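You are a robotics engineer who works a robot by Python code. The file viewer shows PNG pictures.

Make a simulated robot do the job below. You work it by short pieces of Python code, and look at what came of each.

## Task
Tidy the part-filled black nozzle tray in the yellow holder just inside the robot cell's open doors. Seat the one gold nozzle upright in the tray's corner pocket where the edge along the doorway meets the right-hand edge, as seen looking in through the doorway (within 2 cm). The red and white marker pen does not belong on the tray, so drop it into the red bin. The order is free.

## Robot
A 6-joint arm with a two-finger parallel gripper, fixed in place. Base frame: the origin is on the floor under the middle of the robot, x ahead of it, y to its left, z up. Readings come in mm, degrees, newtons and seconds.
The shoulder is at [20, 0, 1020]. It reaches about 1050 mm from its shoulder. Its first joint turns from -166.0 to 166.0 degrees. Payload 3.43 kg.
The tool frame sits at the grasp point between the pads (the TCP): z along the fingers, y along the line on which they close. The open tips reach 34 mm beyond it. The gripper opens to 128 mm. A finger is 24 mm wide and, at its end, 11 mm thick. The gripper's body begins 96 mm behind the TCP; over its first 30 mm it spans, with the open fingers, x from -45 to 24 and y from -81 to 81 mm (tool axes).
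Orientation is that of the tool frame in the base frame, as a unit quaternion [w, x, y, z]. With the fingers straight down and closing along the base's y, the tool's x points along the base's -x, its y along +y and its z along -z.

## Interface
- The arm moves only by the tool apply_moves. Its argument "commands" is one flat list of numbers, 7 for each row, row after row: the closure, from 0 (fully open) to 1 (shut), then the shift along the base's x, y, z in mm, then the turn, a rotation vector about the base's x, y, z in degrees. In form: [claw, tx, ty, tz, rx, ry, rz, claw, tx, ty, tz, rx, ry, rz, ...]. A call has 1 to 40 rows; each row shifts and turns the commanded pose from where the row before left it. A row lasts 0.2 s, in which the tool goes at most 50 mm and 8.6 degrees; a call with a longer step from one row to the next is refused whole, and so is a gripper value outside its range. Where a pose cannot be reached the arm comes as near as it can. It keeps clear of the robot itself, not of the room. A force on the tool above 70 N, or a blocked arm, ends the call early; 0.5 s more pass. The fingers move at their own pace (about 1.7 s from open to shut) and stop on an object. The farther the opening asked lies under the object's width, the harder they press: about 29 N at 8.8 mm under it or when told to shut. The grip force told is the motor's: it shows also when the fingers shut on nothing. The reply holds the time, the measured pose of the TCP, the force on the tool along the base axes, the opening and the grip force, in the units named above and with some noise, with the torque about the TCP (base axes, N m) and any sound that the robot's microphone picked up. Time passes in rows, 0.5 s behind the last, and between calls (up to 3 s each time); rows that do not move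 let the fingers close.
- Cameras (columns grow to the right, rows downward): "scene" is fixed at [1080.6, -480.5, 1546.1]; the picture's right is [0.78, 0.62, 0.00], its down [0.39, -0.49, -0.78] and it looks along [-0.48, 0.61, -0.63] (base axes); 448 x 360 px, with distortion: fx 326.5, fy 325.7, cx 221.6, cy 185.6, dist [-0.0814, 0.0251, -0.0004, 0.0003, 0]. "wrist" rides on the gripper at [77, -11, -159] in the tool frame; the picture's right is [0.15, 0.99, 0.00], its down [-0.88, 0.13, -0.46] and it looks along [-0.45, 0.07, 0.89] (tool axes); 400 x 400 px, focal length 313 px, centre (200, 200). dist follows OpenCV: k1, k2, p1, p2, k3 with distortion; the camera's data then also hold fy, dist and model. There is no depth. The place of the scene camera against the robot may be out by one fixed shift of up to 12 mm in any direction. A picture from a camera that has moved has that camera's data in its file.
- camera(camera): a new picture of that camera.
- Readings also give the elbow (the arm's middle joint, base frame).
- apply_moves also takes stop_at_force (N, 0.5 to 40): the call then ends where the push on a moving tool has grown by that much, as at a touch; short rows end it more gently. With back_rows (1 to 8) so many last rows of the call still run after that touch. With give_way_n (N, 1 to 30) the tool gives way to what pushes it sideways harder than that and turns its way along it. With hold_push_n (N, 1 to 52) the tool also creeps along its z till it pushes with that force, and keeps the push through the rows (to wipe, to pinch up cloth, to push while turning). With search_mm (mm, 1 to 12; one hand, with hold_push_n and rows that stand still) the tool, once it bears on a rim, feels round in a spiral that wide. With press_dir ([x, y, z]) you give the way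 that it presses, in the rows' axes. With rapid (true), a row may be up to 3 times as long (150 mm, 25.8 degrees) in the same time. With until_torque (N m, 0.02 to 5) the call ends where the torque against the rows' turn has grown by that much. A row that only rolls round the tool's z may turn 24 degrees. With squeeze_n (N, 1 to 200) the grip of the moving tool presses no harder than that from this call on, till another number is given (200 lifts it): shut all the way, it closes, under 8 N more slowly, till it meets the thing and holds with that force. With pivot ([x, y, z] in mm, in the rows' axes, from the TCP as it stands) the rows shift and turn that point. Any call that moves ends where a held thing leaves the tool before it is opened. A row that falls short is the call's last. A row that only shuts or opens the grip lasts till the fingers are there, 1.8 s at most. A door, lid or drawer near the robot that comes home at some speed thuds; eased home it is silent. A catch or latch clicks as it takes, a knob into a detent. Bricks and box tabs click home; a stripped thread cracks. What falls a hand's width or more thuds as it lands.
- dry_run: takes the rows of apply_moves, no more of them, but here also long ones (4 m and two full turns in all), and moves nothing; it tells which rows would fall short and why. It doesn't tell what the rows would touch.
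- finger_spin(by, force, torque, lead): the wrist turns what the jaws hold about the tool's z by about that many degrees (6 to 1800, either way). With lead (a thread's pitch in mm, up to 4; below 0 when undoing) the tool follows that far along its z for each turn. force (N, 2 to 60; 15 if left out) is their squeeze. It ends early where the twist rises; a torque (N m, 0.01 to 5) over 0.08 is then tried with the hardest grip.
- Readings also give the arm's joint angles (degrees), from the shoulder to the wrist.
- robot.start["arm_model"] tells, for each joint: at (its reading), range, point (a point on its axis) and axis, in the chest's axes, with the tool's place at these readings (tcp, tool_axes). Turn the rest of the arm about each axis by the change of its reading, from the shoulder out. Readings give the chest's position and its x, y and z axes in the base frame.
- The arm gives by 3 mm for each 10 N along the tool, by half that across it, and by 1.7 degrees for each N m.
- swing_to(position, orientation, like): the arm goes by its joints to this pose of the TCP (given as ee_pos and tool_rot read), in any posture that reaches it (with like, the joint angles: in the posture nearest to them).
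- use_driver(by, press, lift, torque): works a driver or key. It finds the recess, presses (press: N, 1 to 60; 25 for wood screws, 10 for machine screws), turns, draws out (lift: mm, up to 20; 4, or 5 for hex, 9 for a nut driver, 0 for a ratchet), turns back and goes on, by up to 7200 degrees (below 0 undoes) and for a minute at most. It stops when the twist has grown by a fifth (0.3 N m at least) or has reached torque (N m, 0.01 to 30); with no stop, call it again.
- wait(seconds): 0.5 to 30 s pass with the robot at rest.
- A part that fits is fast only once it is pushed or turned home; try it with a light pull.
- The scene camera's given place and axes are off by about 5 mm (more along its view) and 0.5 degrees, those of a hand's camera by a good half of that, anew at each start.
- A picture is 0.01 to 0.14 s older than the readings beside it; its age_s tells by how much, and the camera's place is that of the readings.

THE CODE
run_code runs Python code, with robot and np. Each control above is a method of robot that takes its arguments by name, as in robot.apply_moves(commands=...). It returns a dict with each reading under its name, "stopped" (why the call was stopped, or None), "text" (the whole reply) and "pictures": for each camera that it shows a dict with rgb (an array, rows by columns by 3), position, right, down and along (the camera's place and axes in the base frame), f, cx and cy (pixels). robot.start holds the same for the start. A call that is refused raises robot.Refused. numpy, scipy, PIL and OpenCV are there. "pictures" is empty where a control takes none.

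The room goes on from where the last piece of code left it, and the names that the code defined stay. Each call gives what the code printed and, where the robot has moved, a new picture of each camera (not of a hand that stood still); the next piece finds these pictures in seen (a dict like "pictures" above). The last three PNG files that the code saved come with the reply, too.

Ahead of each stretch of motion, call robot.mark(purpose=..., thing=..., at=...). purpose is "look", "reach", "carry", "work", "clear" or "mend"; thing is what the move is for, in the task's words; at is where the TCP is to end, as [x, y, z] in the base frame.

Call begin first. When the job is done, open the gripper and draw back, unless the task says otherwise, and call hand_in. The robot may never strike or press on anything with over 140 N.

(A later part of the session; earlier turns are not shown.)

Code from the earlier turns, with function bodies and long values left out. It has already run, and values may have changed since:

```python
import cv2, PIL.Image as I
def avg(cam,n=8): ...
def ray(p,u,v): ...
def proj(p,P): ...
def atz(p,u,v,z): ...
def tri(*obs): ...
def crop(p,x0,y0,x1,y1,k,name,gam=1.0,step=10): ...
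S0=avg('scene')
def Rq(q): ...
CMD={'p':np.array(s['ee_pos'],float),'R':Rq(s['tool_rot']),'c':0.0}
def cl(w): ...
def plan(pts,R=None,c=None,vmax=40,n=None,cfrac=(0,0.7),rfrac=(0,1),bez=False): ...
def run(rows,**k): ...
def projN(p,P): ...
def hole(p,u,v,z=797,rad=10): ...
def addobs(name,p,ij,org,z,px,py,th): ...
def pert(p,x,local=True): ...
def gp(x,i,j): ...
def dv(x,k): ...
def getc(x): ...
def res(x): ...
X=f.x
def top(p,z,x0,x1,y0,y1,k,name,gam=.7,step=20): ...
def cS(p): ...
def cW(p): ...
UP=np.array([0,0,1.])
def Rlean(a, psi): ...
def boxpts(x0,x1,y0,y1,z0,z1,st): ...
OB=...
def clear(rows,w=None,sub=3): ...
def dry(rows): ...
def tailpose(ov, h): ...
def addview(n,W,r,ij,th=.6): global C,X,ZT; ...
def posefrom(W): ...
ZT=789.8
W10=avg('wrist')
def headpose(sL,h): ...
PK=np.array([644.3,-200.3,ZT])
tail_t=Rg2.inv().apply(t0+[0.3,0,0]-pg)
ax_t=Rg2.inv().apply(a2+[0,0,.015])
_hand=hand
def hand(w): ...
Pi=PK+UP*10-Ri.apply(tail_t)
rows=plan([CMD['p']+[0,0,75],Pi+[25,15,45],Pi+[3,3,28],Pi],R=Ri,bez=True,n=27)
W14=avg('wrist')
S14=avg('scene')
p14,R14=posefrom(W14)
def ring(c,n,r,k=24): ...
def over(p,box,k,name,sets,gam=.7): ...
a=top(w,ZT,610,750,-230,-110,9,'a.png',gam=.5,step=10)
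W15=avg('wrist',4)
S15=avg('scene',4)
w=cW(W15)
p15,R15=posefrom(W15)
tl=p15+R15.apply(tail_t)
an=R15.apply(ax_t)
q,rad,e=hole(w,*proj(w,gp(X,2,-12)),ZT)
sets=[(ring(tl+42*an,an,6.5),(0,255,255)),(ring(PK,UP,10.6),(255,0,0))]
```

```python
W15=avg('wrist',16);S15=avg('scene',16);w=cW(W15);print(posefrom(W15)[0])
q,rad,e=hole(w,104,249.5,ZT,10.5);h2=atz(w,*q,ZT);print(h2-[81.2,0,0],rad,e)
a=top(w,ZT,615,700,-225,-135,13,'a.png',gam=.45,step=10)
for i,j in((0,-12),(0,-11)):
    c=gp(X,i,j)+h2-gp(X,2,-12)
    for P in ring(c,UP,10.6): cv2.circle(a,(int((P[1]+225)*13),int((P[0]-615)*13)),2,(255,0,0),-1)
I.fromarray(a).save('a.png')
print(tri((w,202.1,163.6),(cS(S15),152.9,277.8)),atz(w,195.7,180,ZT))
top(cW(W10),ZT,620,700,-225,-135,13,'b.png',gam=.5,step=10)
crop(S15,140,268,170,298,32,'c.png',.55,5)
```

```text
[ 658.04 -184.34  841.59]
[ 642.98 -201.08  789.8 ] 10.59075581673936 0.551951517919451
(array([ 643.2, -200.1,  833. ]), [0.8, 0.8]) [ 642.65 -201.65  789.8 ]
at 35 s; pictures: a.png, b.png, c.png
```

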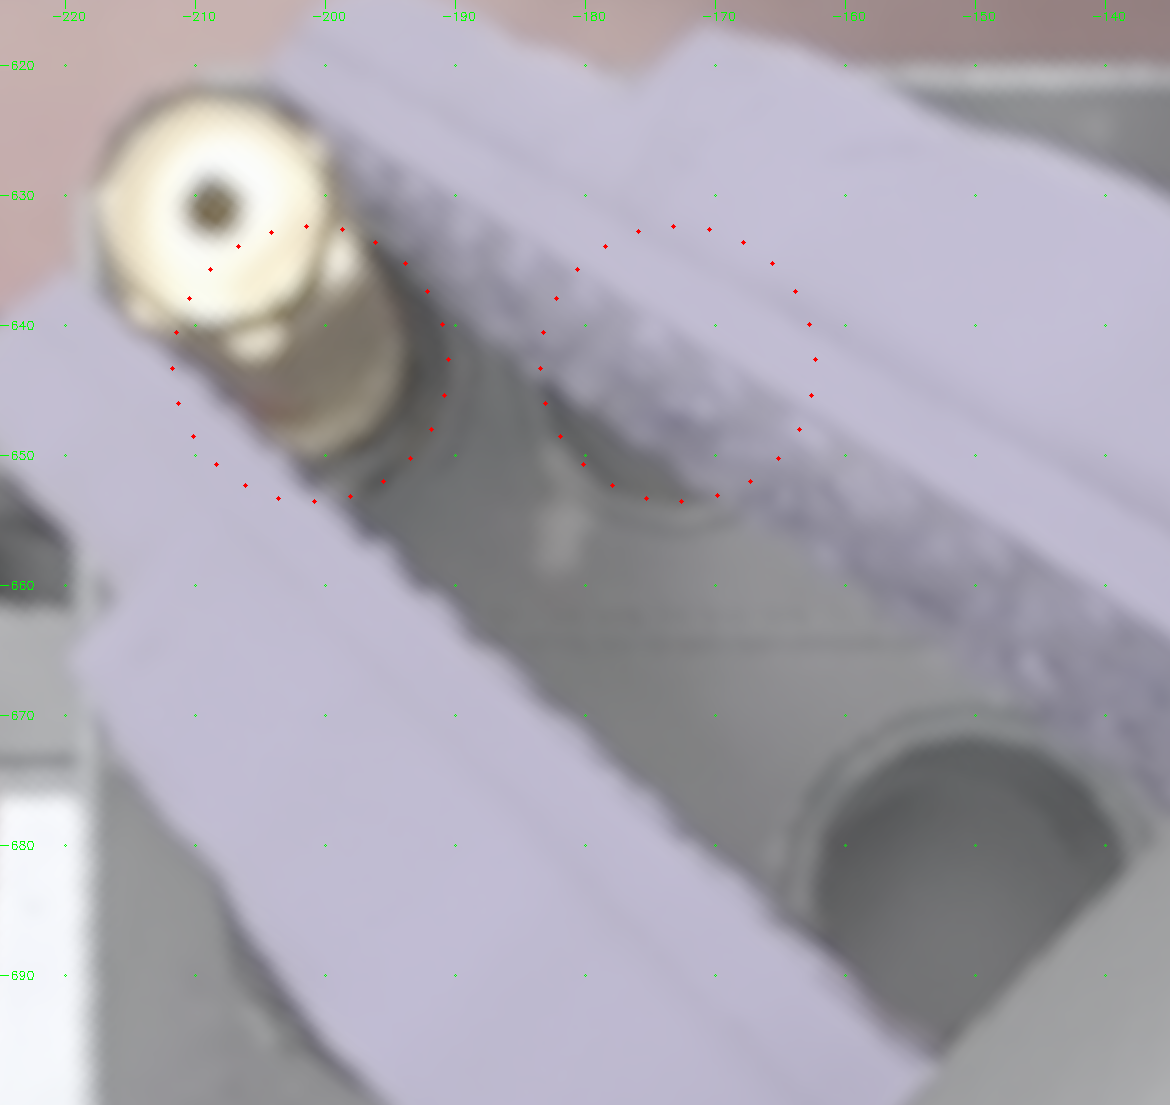

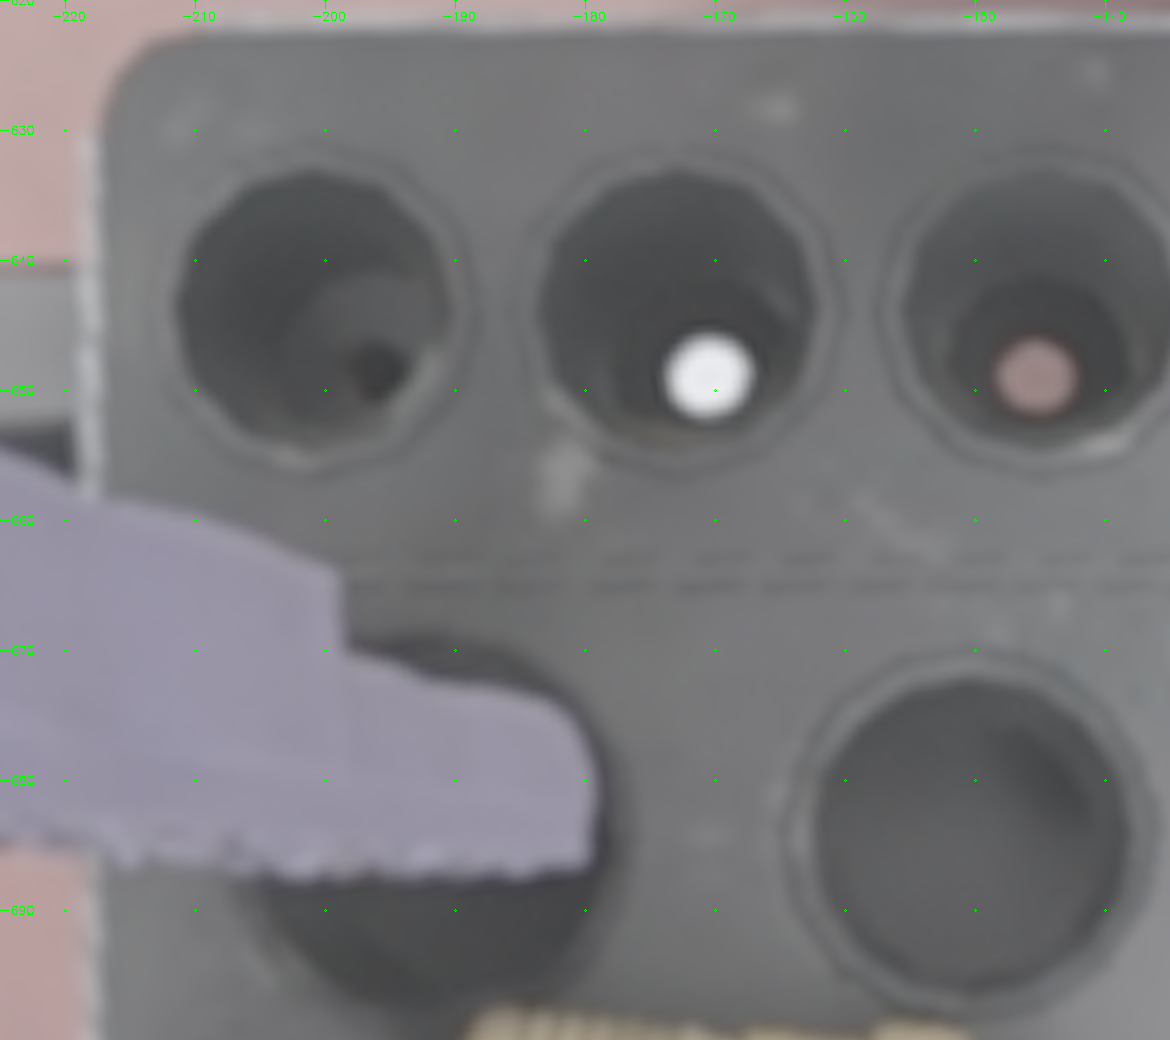

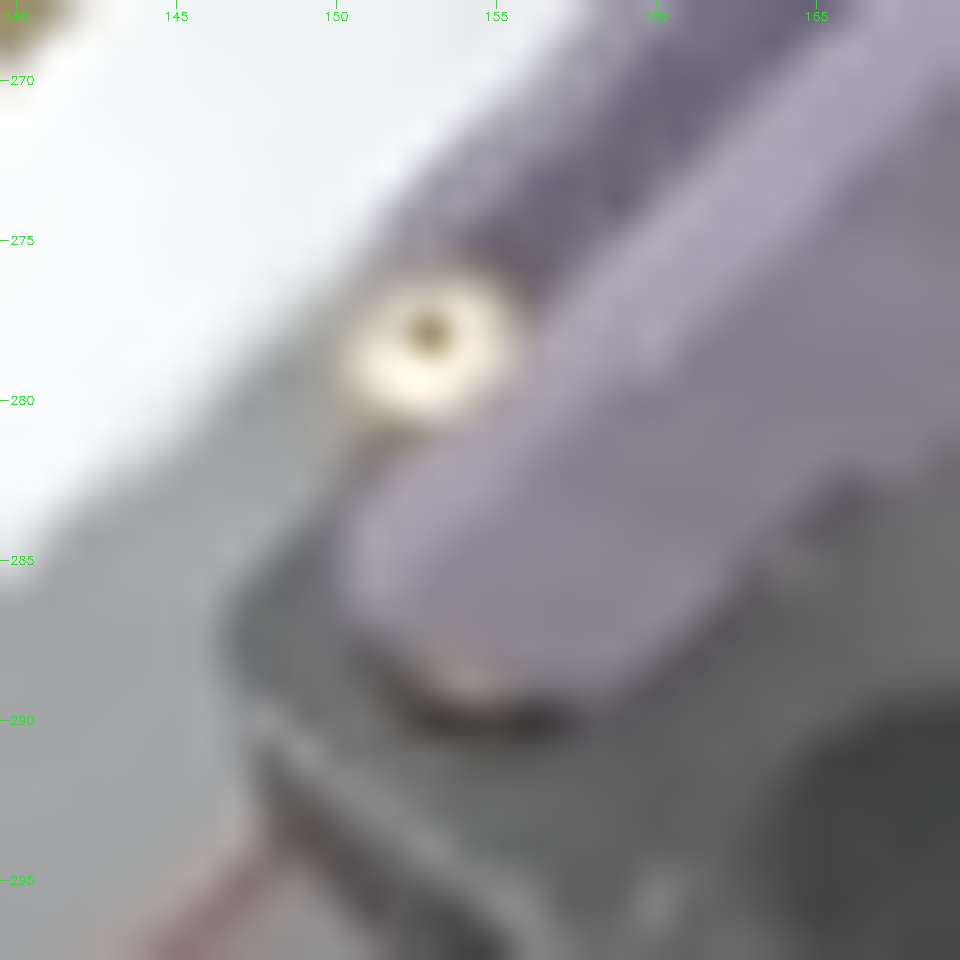

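```python
robot.mark(purpose="work",thing="gold nozzle",at=[660.6,-183.2,826.0])
r16=run([[1,0.6,0.3,0,0,0,0]]+[[1,0,0,-1.3,0,0,0]]*12,stop_at_force=12)
W16=avg('wrist',8);S16=avg('scene',8);w=cW(W16);p16,R16=posefrom(W16)
tl=p16+R16.apply(tail_t);an=R16.apply(ax_t);print(tl)
def pocketview(w,name):
    q,rad,e=hole(w,*proj(w,gp(X,2,-12)+[0,-1,0]),ZT,10.5);h2=atz(w,*q,ZT);print('pocket',h2-[81.2,0,0],rad,e,'tail',atz(w,195.7,180,ZT))
    a=top(w,ZT,615,700,-225,-135,11,name,gam=.45,step=10)
    for i,j in((0,-12),(0,-11)):
        c=gp(X,i,j)+h2-gp(X,2,-12)
        for P in ring(c,UP,10.6): cv2.circle(a,(int((P[1]+225)*11),int((P[0]-615)*11)),2,(255,0,0),-1)
    I.fromarray(a).save(name)
pocketview(w,'a.png')
sets=[(ring(tl,an,7.3),(0,255,0)),(ring(tl+42*an,an,6.5),(0,255,255))]
over(w,(160,130,240,220),10,'b.png',sets);crop(S16,140,268,170,298,24,'c.png',.55,5)
```

```text
time_s: 37.5
ee_pos: [658.8, -182.7, 824.7]
tool_rot: [-0.301, -0.362, 0.873, -0.126]
force: [-0.3, 0.1, -0.1]
torque: [-0.01, 0.0, -0.01]
grip_width: 16.9
grip_force: 28.9
joint angles: [5.6, 63.0, 0.0, 53.0, -28.6, 90.3, -43.9]
elbow: [390.1, -35.9, 1166.3]
joints allow a turn about the tool's z of: [210.0, -120.0]
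chest position: [1.0, -0.4, 1017.9]
chest axes: [[1.0, 0.0, -0.0006], [0.0, 1.0, 0.0], [0.0006, 0.0, 1.0]]
cmd [ 660.6 -183.2  826.1]
[ 641.61 -201.15  775.01]
pocket [ 642.65 -201.05  789.8 ] 10.617203344947033 0.6760098204195986 tail [ 645.77 -198.68  789.8 ]
at 38 s; pictures: scene, wrist, a.png, b.png, c.png
```

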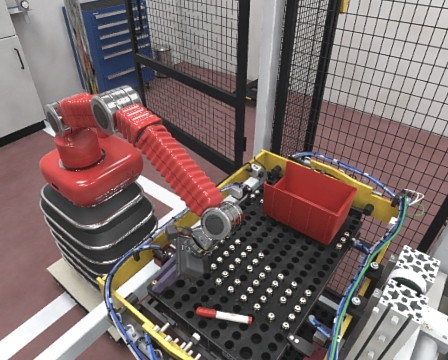

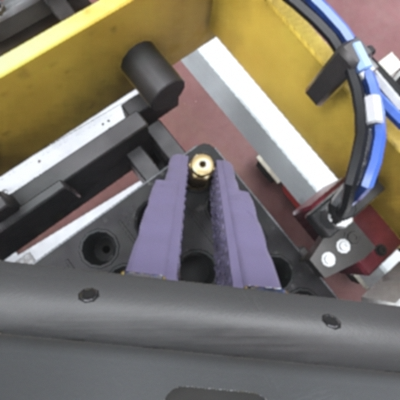

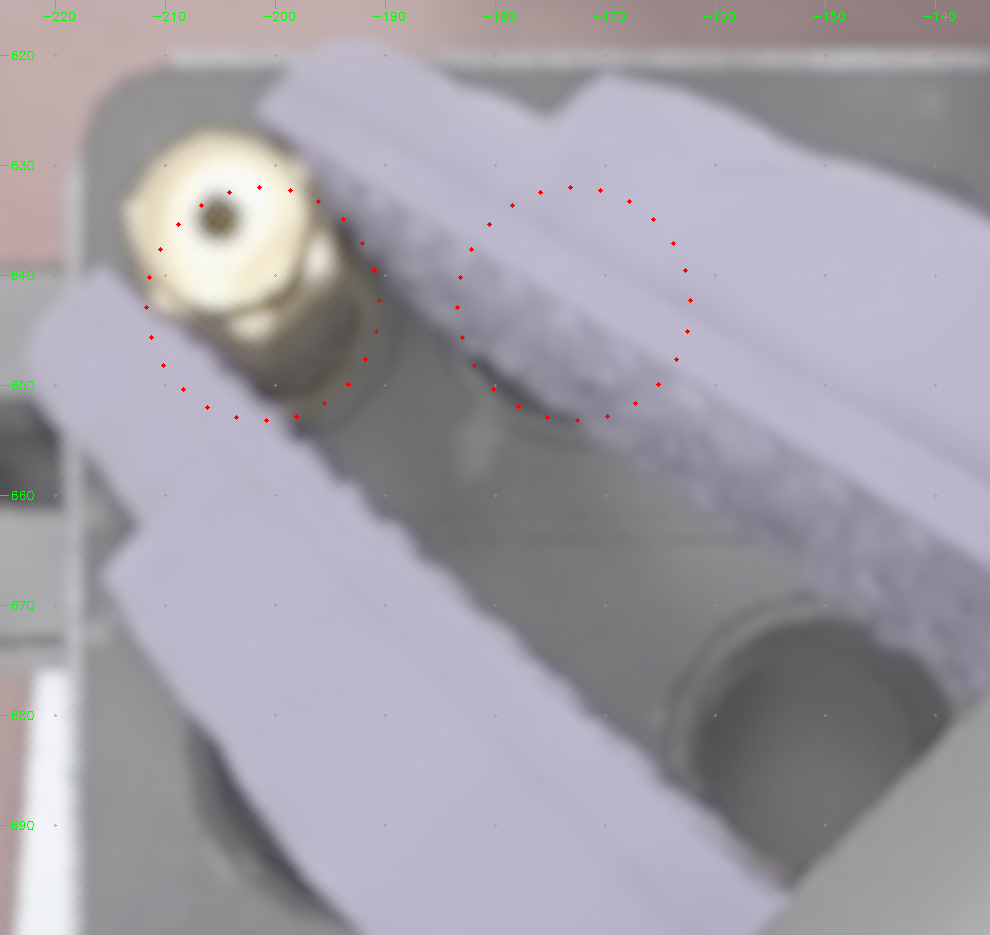

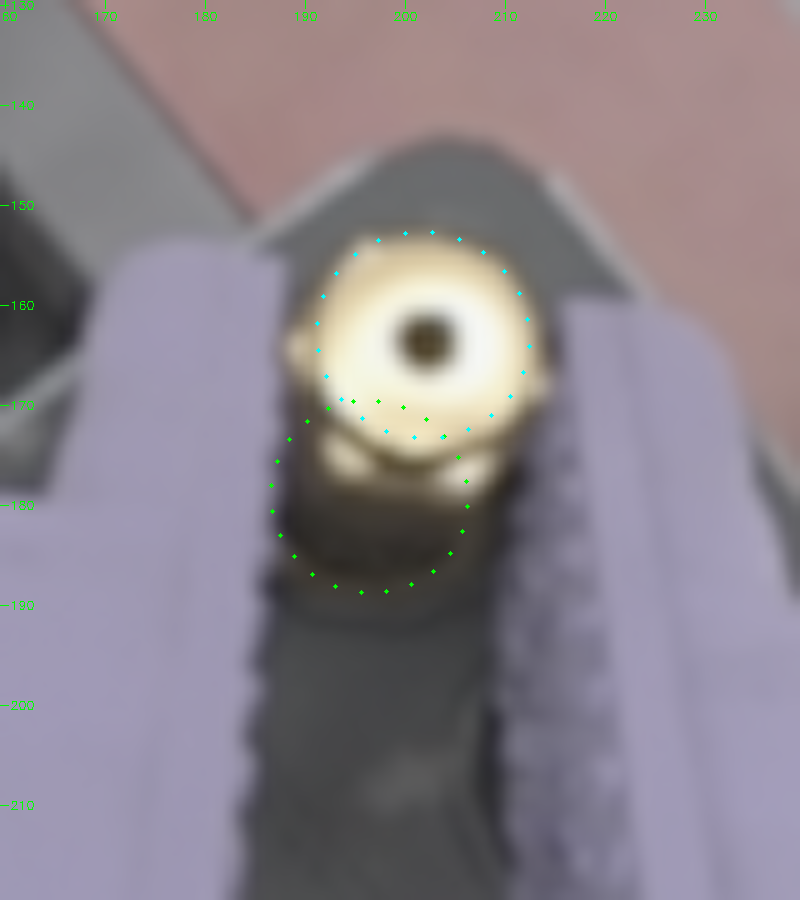

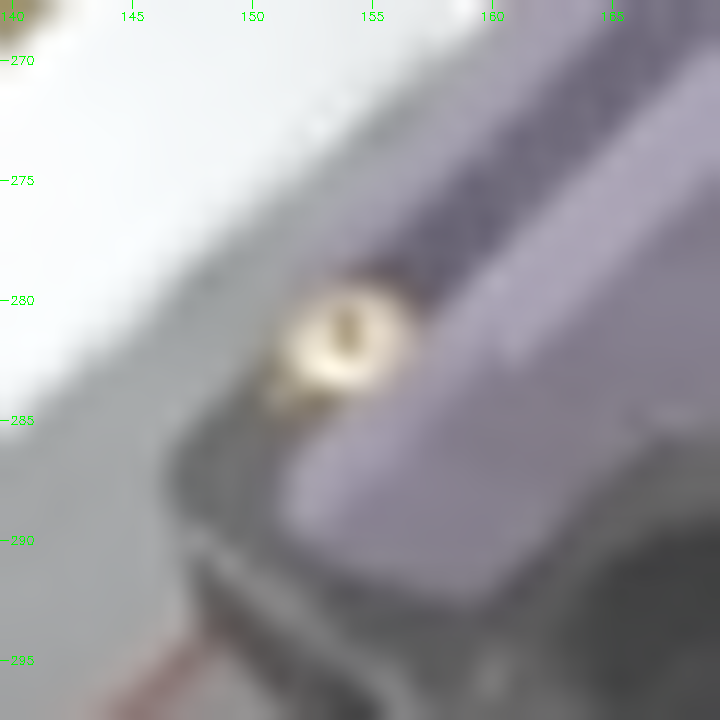

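```python
robot.mark(purpose="clear",thing="gold nozzle",at=[660.6,-183.2,825.5])
r17=run([[cl(17),0,0,-0.6,0,0,0],[cl(22),0,0,0,0,0,0],[cl(32),0,0,0.3,0,0,0],[cl(42),0,0,1.5,0,0,0]])
W17=avg('wrist',8);S17=avg('scene',12);w=cW(W17)
pocketview(w,'a.png')
crop(W17,160,130,240,220,10,'b.png',.7,5);crop(S17,140,268,170,298,24,'c.png',.55,5)
```

```text
time_s: 38.8
ee_pos: [659.9, -184.4, 828.1]
tool_rot: [-0.301, -0.362, 0.873, -0.126]
force: [0.1, -0.4, 0.0]
torque: [0.02, -0.03, -0.03]
grip_width: 42.2
grip_force: 0.0
joint angles: [5.6, 63.0, 0.0, 52.8, -28.6, 90.6, -44.0]
elbow: [391.7, -36.7, 1163.2]
joints allow a turn about the tool's z of: [210.0, -120.0]
chest position: [1.0, -0.4, 1017.9]
chest axes: [[1.0, 0.0, -0.0006], [0.0, 1.0, 0.0], [0.0006, 0.0, 1.0]]
cmd [ 660.6 -183.2  827.3]
pocket [ 645.58 -199.75  789.8 ] 12.280952135749377 2.07032278962523 tail [ 648.06 -198.98  789.8 ]
at 39 s; pictures: scene, wrist, a.png, b.png, c.png
```

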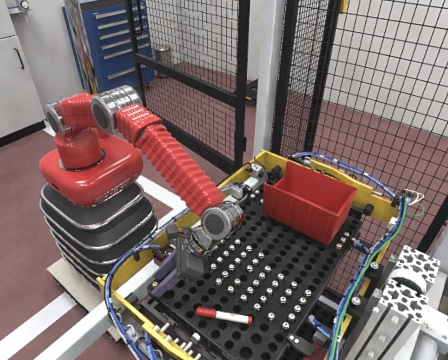

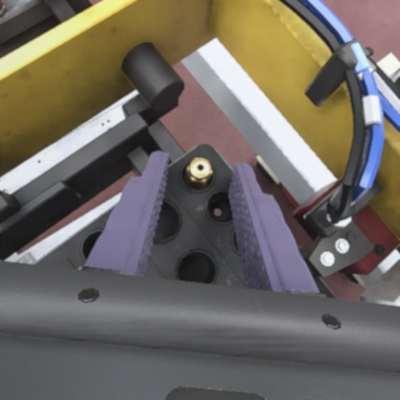

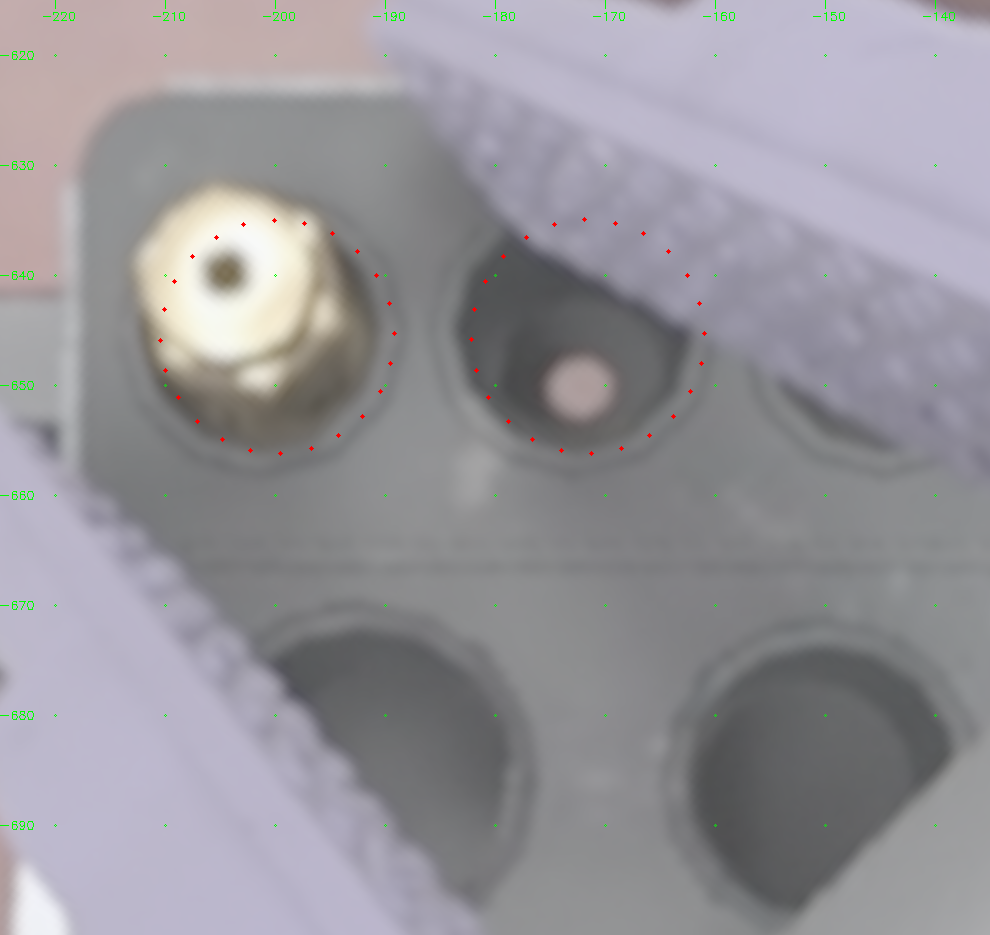

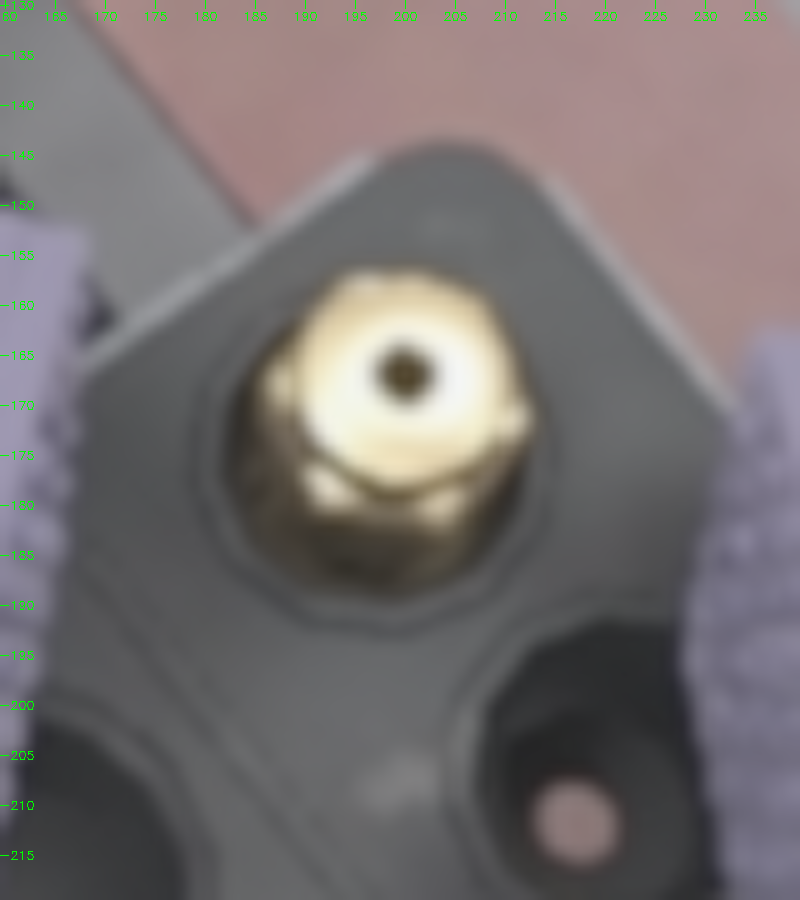

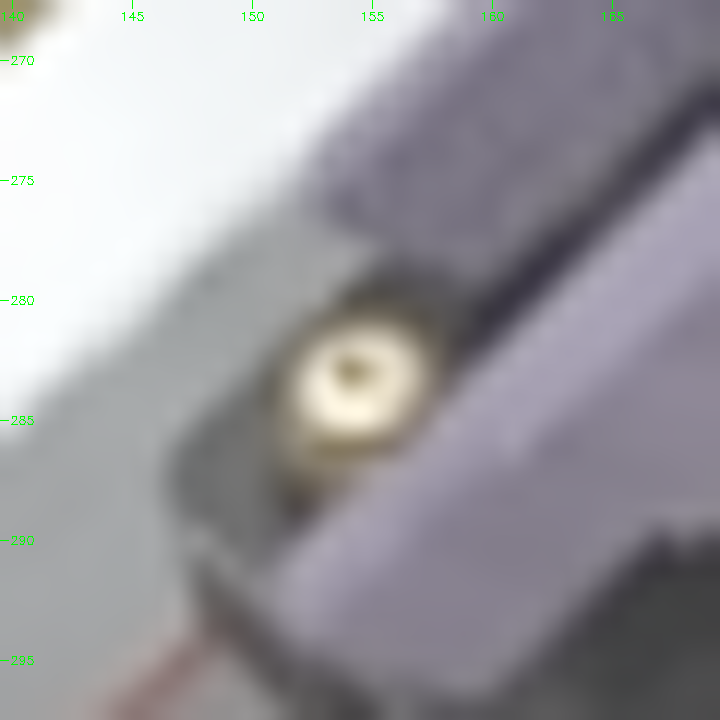

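```python
print('gold top',tri((w,199.9,166.9),(cS(S17),154.2,283)))
hand=_hand
S=cS(S17)
e1=atz(S,195.5,310.3,ZT+9);e2=atz(S,251.5,319.5,ZT+8);print(e1,e2,atz(cW(W10),306,180,ZT+9),atz(cW(W10),380,156.5,ZT+9),atz(S,215,313.5,ZT+9))
crop(S17,180,290,270,340,10,'a.png',.8)
u=e2-e1;u[2]=0;u/=np.linalg.norm(u);pc=(e1+e2)/2-u*3;print(pc,np.degrees(np.arctan2(u[1],u[0])))
Rp=Rlean(-u,-20)
tip=pc.copy();tip[2]=ZT+1.5+12*np.sin(np.radians(20));Pp=tip-Rp.apply([0,0,34]);Pp0=Pp+UP*28-u*6;print(Pp)
OB['gold']=(635,654,-210,-191,780,810)
rows=plan([CMD['p']+[12,12,60],Pp0+[-30,-12,40],Pp0],R=Rp,c=cl(44),bez=True,n=12,rfrac=(.05,1))
print(np.linalg.norm(rows[:,4:],axis=1).max());clear(rows);dry(np.vstack([rows,[cl(44),*(Pp-Pp0),0,0,0]]))
```

```text
gold top (array([ 645.6, -200.6,  812.3]), [0.0, 0.0])
[ 774.88 -186.25  798.8 ] [ 896.28 -120.75  797.8 ] [ 774.72 -183.63  798.8 ] [ 819.03 -161.49  798.8 ] [ 817.74 -163.13  798.8 ]
[ 832.94 -154.93  798.3 ] 28.349824181540562
[ 822.7  -160.45  827.35]
7.883434087058367
{('finger', 'tray'): (3.7, 0), ('finger', 'cableF'): (26.8, 0), ('finger', 'clampR'): (3.6, 0), ('finger', 'cableC'): (14.8, 1), ('finger', 'gold'): (6.9, 0), ('body', 'cableF'): (34.4, 0), ('finger', 'pen'): (9.3, 11), ('finger', 'seated2'): (33.0, 11)}
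every row is in reach
at 39 s; pictures: scene, wrist, a.png
```

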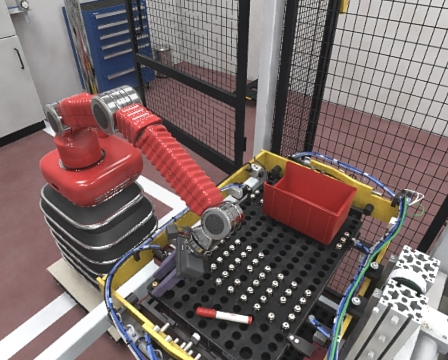

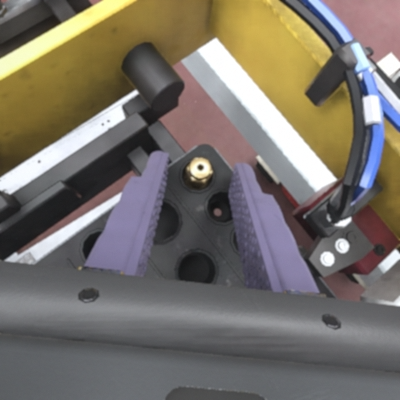

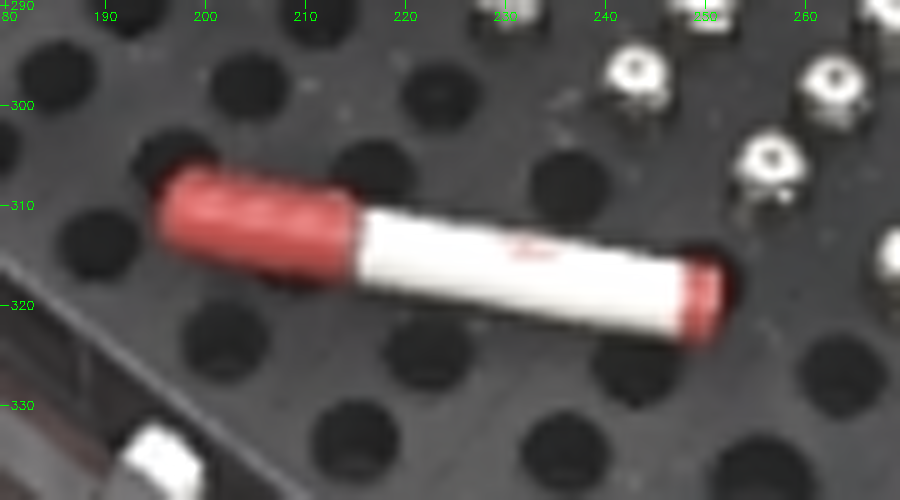

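```python
robot.mark(purpose="reach",thing="red and white marker pen",at=[float(v) for v in Pp])
r18=run(rows)
W18=avg('wrist',6);S18=avg('scene',12);w=cW(W18);p18,R18=posefrom(W18);print(p18)
over(w,(110,70,290,250),6,'a.png',[(np.array([e1+(e2-e1)*t for t in np.linspace(0,1,11)]),(0,255,0))])
crop(S18,135,235,275,345,9,'b.png',.7)
def height(p,uv,i,j):
    o,d=ray(p,*uv);c=gp(X,i,j);t=((c-o)[:2]@d[:2])/(d[:2]@d[:2]);P=o+t*d;return (P-c).round(1)
print('gold',height(cS(S17),(154.2,283),0,-12),'silver',height(cS(S17),(243.1,296.2),5,-8),height(cS(S17),(256.6,305.2),6,-8),height(cS(S0),(191,250.6),0,-7))
```

```text
time_s: 41.6
ee_pos: [816.7, -164.4, 856.0]
tool_rot: [0.165, -0.241, 0.955, 0.042]
force: [-0.8, 0.8, 0.0]
torque: [-0.02, 0.02, 0.03]
grip_width: 42.2
grip_force: 0.0
joint angles: [15.8, 58.2, 0.0, 52.2, 16.3, 56.4, -51.4]
elbow: [364.2, -98.1, 1193.9]
joints allow a turn about the tool's z of: [220.0, -120.0]
chest position: [1.0, -0.4, 1017.9]
chest axes: [[1.0, 0.0, -0.0005], [0.0, 1.0, 0.0], [0.0005, 0.0, 1.0]]
cmd [ 817.4 -163.3  855.4]
[ 818.12 -163.61  855.45]
gold [-0.1 -0.2 20.4] silver [-0.6 -0.3 18.7] [-0.5 -0.3 18.4] [ 0.1  0.1 17.8]
at 42 s; pictures: scene, wrist, a.png, b.png
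```

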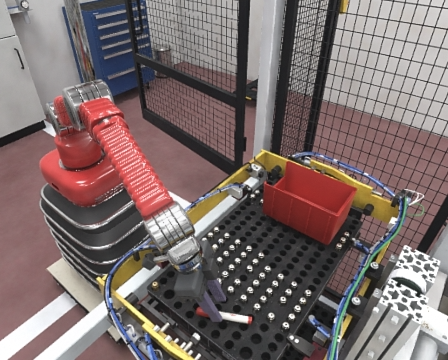

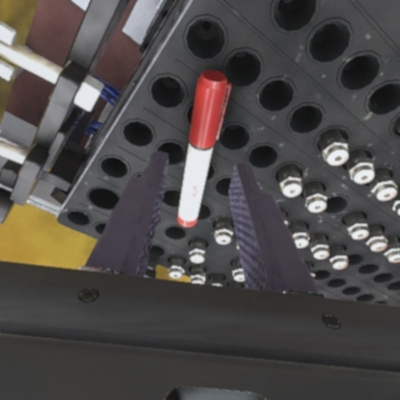

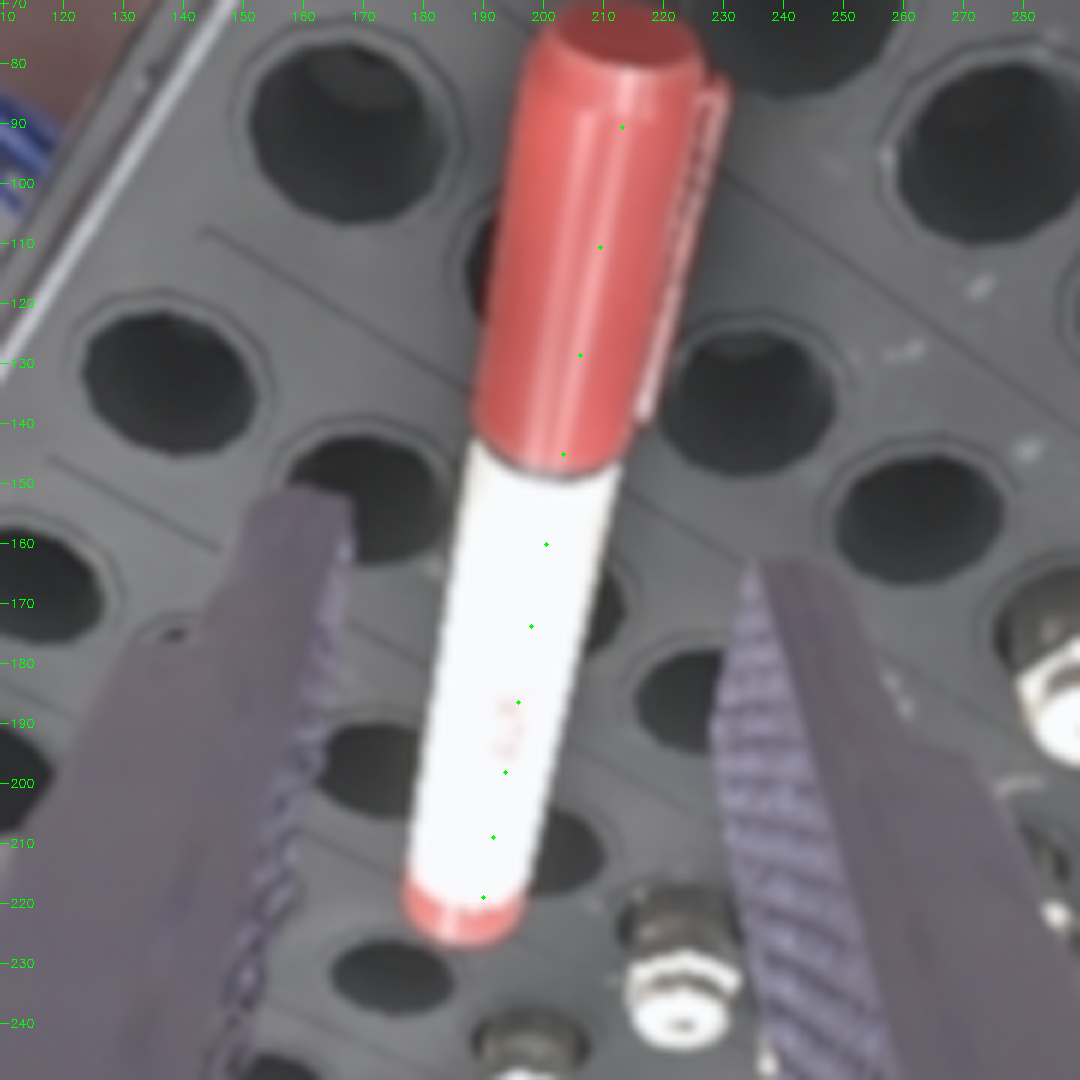

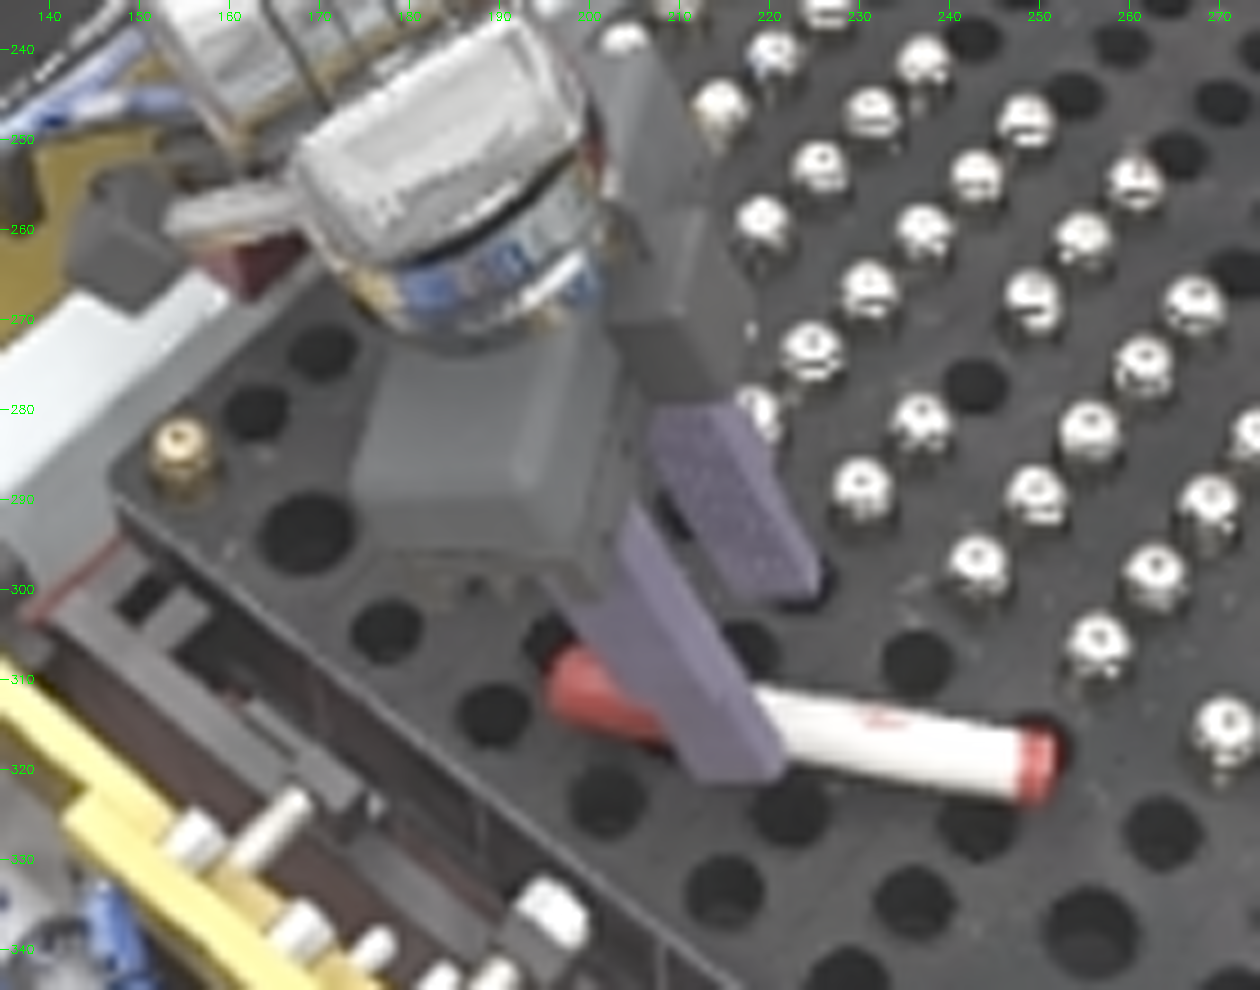

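```python
n_=np.cross(UP,u)
Pp2=Pp-n_*0.8+u*2+UP*0.5
rows=np.vstack([plan([Pp2],n=4),[[1,0,0,0,0,0,0]]*3])
r19=run(rows)
W19=avg('wrist',3);crop(W19,110,60,290,260,5,'a.png',.7)
ub=np.array([np.cos(np.radians(10)),np.sin(np.radians(10)),0]);Rb=Rlean(-ub,-20)
Pb=np.array([831,267,848.])-Rb.apply([0,0,34]);print(Pb)
pen_t=np.array([Rp.inv().apply(e1+(e2-e1)*t+d-Pp2) for t in np.linspace(0,1,12) for d in(UP*10,-UP*10,n_*12,-n_*10)])
def hand(w):
    H=_hand(w);H['pen']=pen_t;return H
for k in('bin','binrim','pen'):OB.pop(k,None)
OB.update({'binR':(716,947,192,203,809,937),'binL':(716,947,332,343,809,937),'binB':(938,948,192,343,809,937),'binF':(708,722,192,343,809,885),'binfloor':(716,947,192,343,809,814)})
rows=plan([CMD['p']+[-5,0,190],(805,-60,1040),(805,230,1040),Pb+[0,0,210],Pb+[0,0,110],Pb],R=Rb,bez=True,vmax=46,rfrac=(.1,.7))
print(len(rows));clear(rows,w=15);dry(rows);print((CMD['p']+np.cumsum(rows[:,1:4],0)).round(0))
```

```text
time_s: 44.0
ee_pos: [823.8, -159.8, 827.7]
tool_rot: [0.17, -0.24, 0.955, 0.04]
force: [0.1, -0.2, 0.2]
mean force: [0.19, -0.06, 0.15]
torque: [-0.01, -0.01, -0.01]
grip_width: 15.7
grip_force: 29.2
joint angles: [15.4, 60.7, 0.0, 51.5, 16.8, 54.0, -51.9]
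elbow: [374.4, -97.1, 1181.8]
joints allow a turn about the tool's z of: [220.0, -120.0]
chest position: [1.0, -0.4, 1017.9]
chest axes: [[1.0, 0.0, -0.0006], [0.0, 1.0, 0.0], [0.0006, 0.0, 1.0]]
cmd [ 824.8 -160.2  827.9]
[819.55 264.98 879.95]
22
{('finger', 'seated2'): (35.1, 0), ('finger', 'tray'): (2.6, 0), ('body', 'cableR'): (32.8, 0), ('pen', 'seated2'): (14.0, 1), ('pen', 'tray'): (0.0, 0), ('finger', 'binR'): (30.0, 21), ('pen', 'binR'): (38.8, 16), ('pen', 'binB'): (36.5, 21), ('finger', 'binL'): (38.1, 19), ('pen', 'binF'): (39.8, 18), ('body', 'binR'): (25.0, 21), ('body', 'binL'): (25.0, 21), ('pen', 'binfloor'): (25.9, 21), ('finger', 'binfloor'): (29.9, 21)}
every row is in reach
[[ 825. -160.  832.]
 [ 824. -160.  843.]
 [ 824. -159.  862.]
 [ 823. -155.  885.]
 [ 821. -147.  914.]
 [ 819. -130.  943.]
 [ 817. -104.  970.]
 [ 815.  -70.  992.]
 [ 813.  -31. 1009.]
 [ 812.   12. 1021.]
 [ 811.   56. 1031.]
 [ 811.  101. 1037.]
 [ 812.  145. 1040.]
 [ 813.  188. 1038.]
 [ 815.  227. 1027.]
 [ 818.  253. 1000.]
 [ 819.  262.  967.]
 [ 819.  264.  938.]
 [ 820.  265.  914.]
 [ 820.  265.  895.]
 [ 820.  265.  884.]
 [ 820.  265.  880.]]
at 44 s; pictures: scene, wrist, a.png
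```

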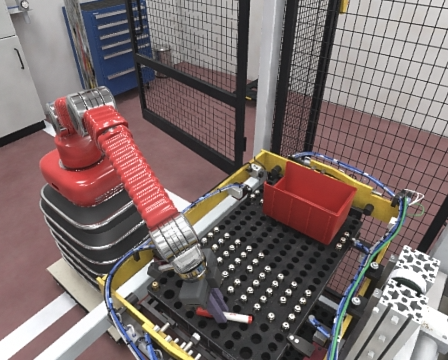

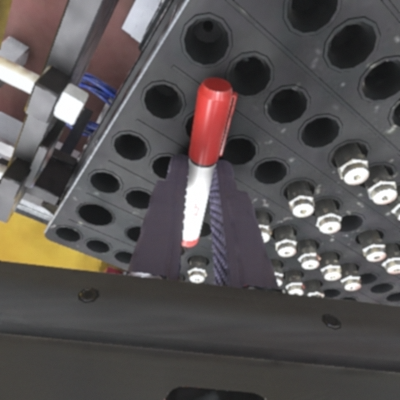

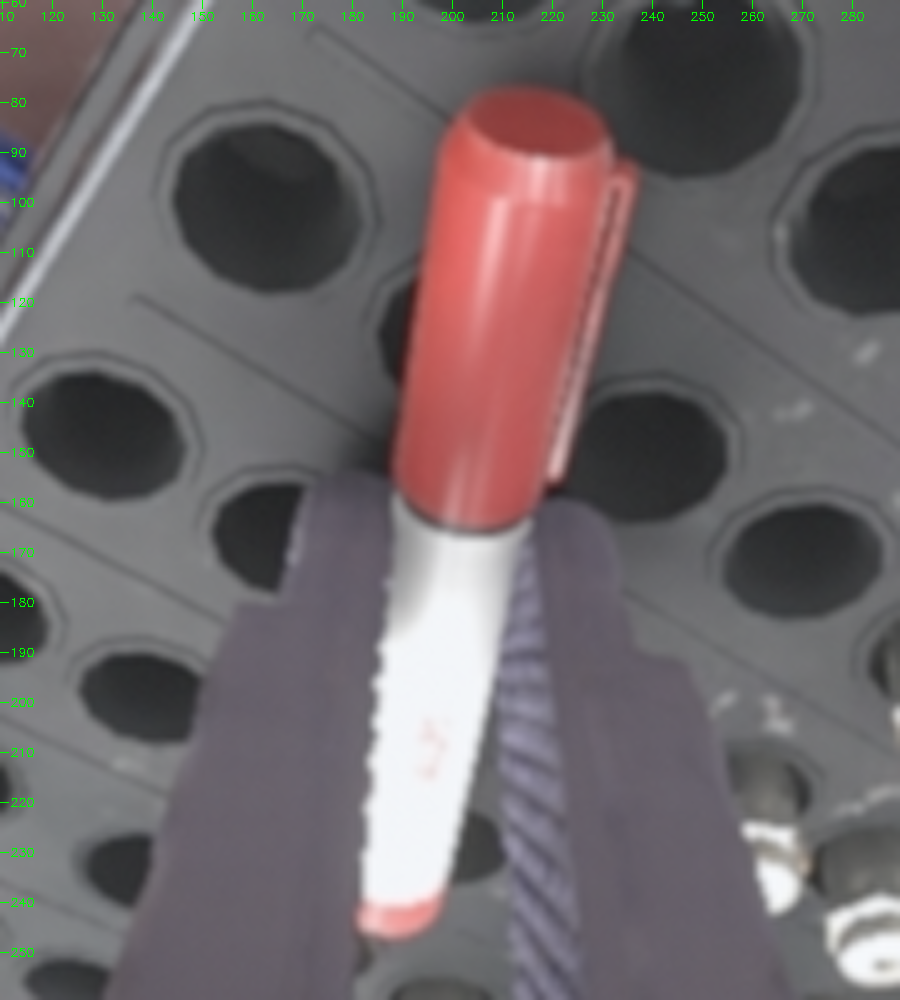

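```python
robot.mark(purpose="carry",thing="red and white marker pen",at=[float(v) for v in Pb])
r20=run(rows)
```

```text
time_s: 48.9
ee_pos: [818.8, 265.4, 880.7]
tool_rot: [0.173, -0.088, 0.981, 0.017]
force: [-0.3, -0.1, 0.0]
torque: [-0.02, 0.02, 0.0]
grip_width: 15.7
grip_force: 29.0
joint angles: [-19.3, 58.1, 0.0, 48.9, -3.8, 53.1, 10.9]
elbow: [357.7, 119.6, 1198.9]
joints allow a turn about the tool's z of: [160.0, -180.0]
chest position: [1.0, -0.4, 1017.9]
chest axes: [[1.0, 0.0, -0.0006], [0.0, 1.0, -0.0001], [0.0006, 0.0001, 1.0]]
cmd [819.5 265.  879.9]
at 49 s; pictures: scene, wrist
```

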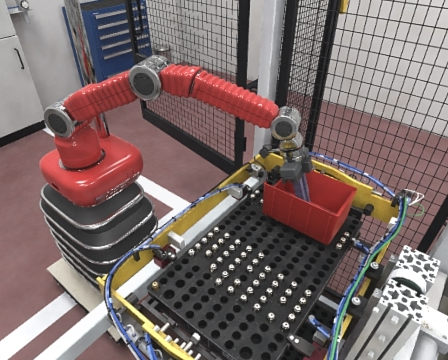

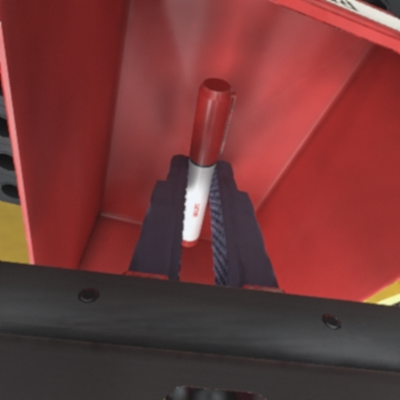

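```python
Pe=np.array([715,245,1080.])
robot.mark(purpose="clear",thing="red and white marker pen",at=[float(v) for v in Pe])
CMD['c']=cl(44)
up=plan([CMD['p']+[-25,-4,130],Pe],bez=True,n=9,c=cl(90),cfrac=(.6,.85))
rows=np.vstack([[cl(44),0,0,0,0,0,0],[cl(44),0,0,0,0,0,0],up])
hand=_hand;clear(rows)
r21=run(rows)
W21=avg('wrist',4);S21=avg('scene',12)
crop(W21,60,20,360,280,3,'a.png',.8,20)
crop(S21,100,130,400,360,4,'b.png',.8,20)
g=S0['rgb'].mean()/S21['rgb'].mean()
I.fromarray(np.clip(np.abs(S21['rgb']-S0['rgb'])*3,0,255).astype(np.uint8)).resize((1120,900),I.BICUBIC).save('c.png')
```

```text
{('finger', 'binR'): (15.8, 0), ('finger', 'binL'): (23.9, 1), ('finger', 'binfloor'): (29.9, 1), ('body', 'binR'): (25.0, 1), ('body', 'binL'): (25.0, 1)}
time_s: 52.0
ee_pos: [713.6, 244.9, 1079.5]
tool_rot: [0.174, -0.084, 0.981, 0.011]
force: [-0.1, 0.8, 0.9]
torque: [0.01, -0.06, 0.0]
grip_width: 89.7
grip_force: 0.1
joint angles: [-20.9, 32.4, 0.0, 65.8, -4.7, 62.2, 12.5]
elbow: [252.8, 90.7, 1336.4]
joints allow a turn about the tool's z of: [160.0, -180.0]
chest position: [0.8, -0.4, 1017.9]
chest axes: [[1.0, 0.0, -0.0003], [0.0, 1.0, 0.0], [0.0003, 0.0, 1.0]]
cmd [ 715.  245. 1080.]
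at 52 s; pictures: scene, wrist, a.png, b.png, c.png
```

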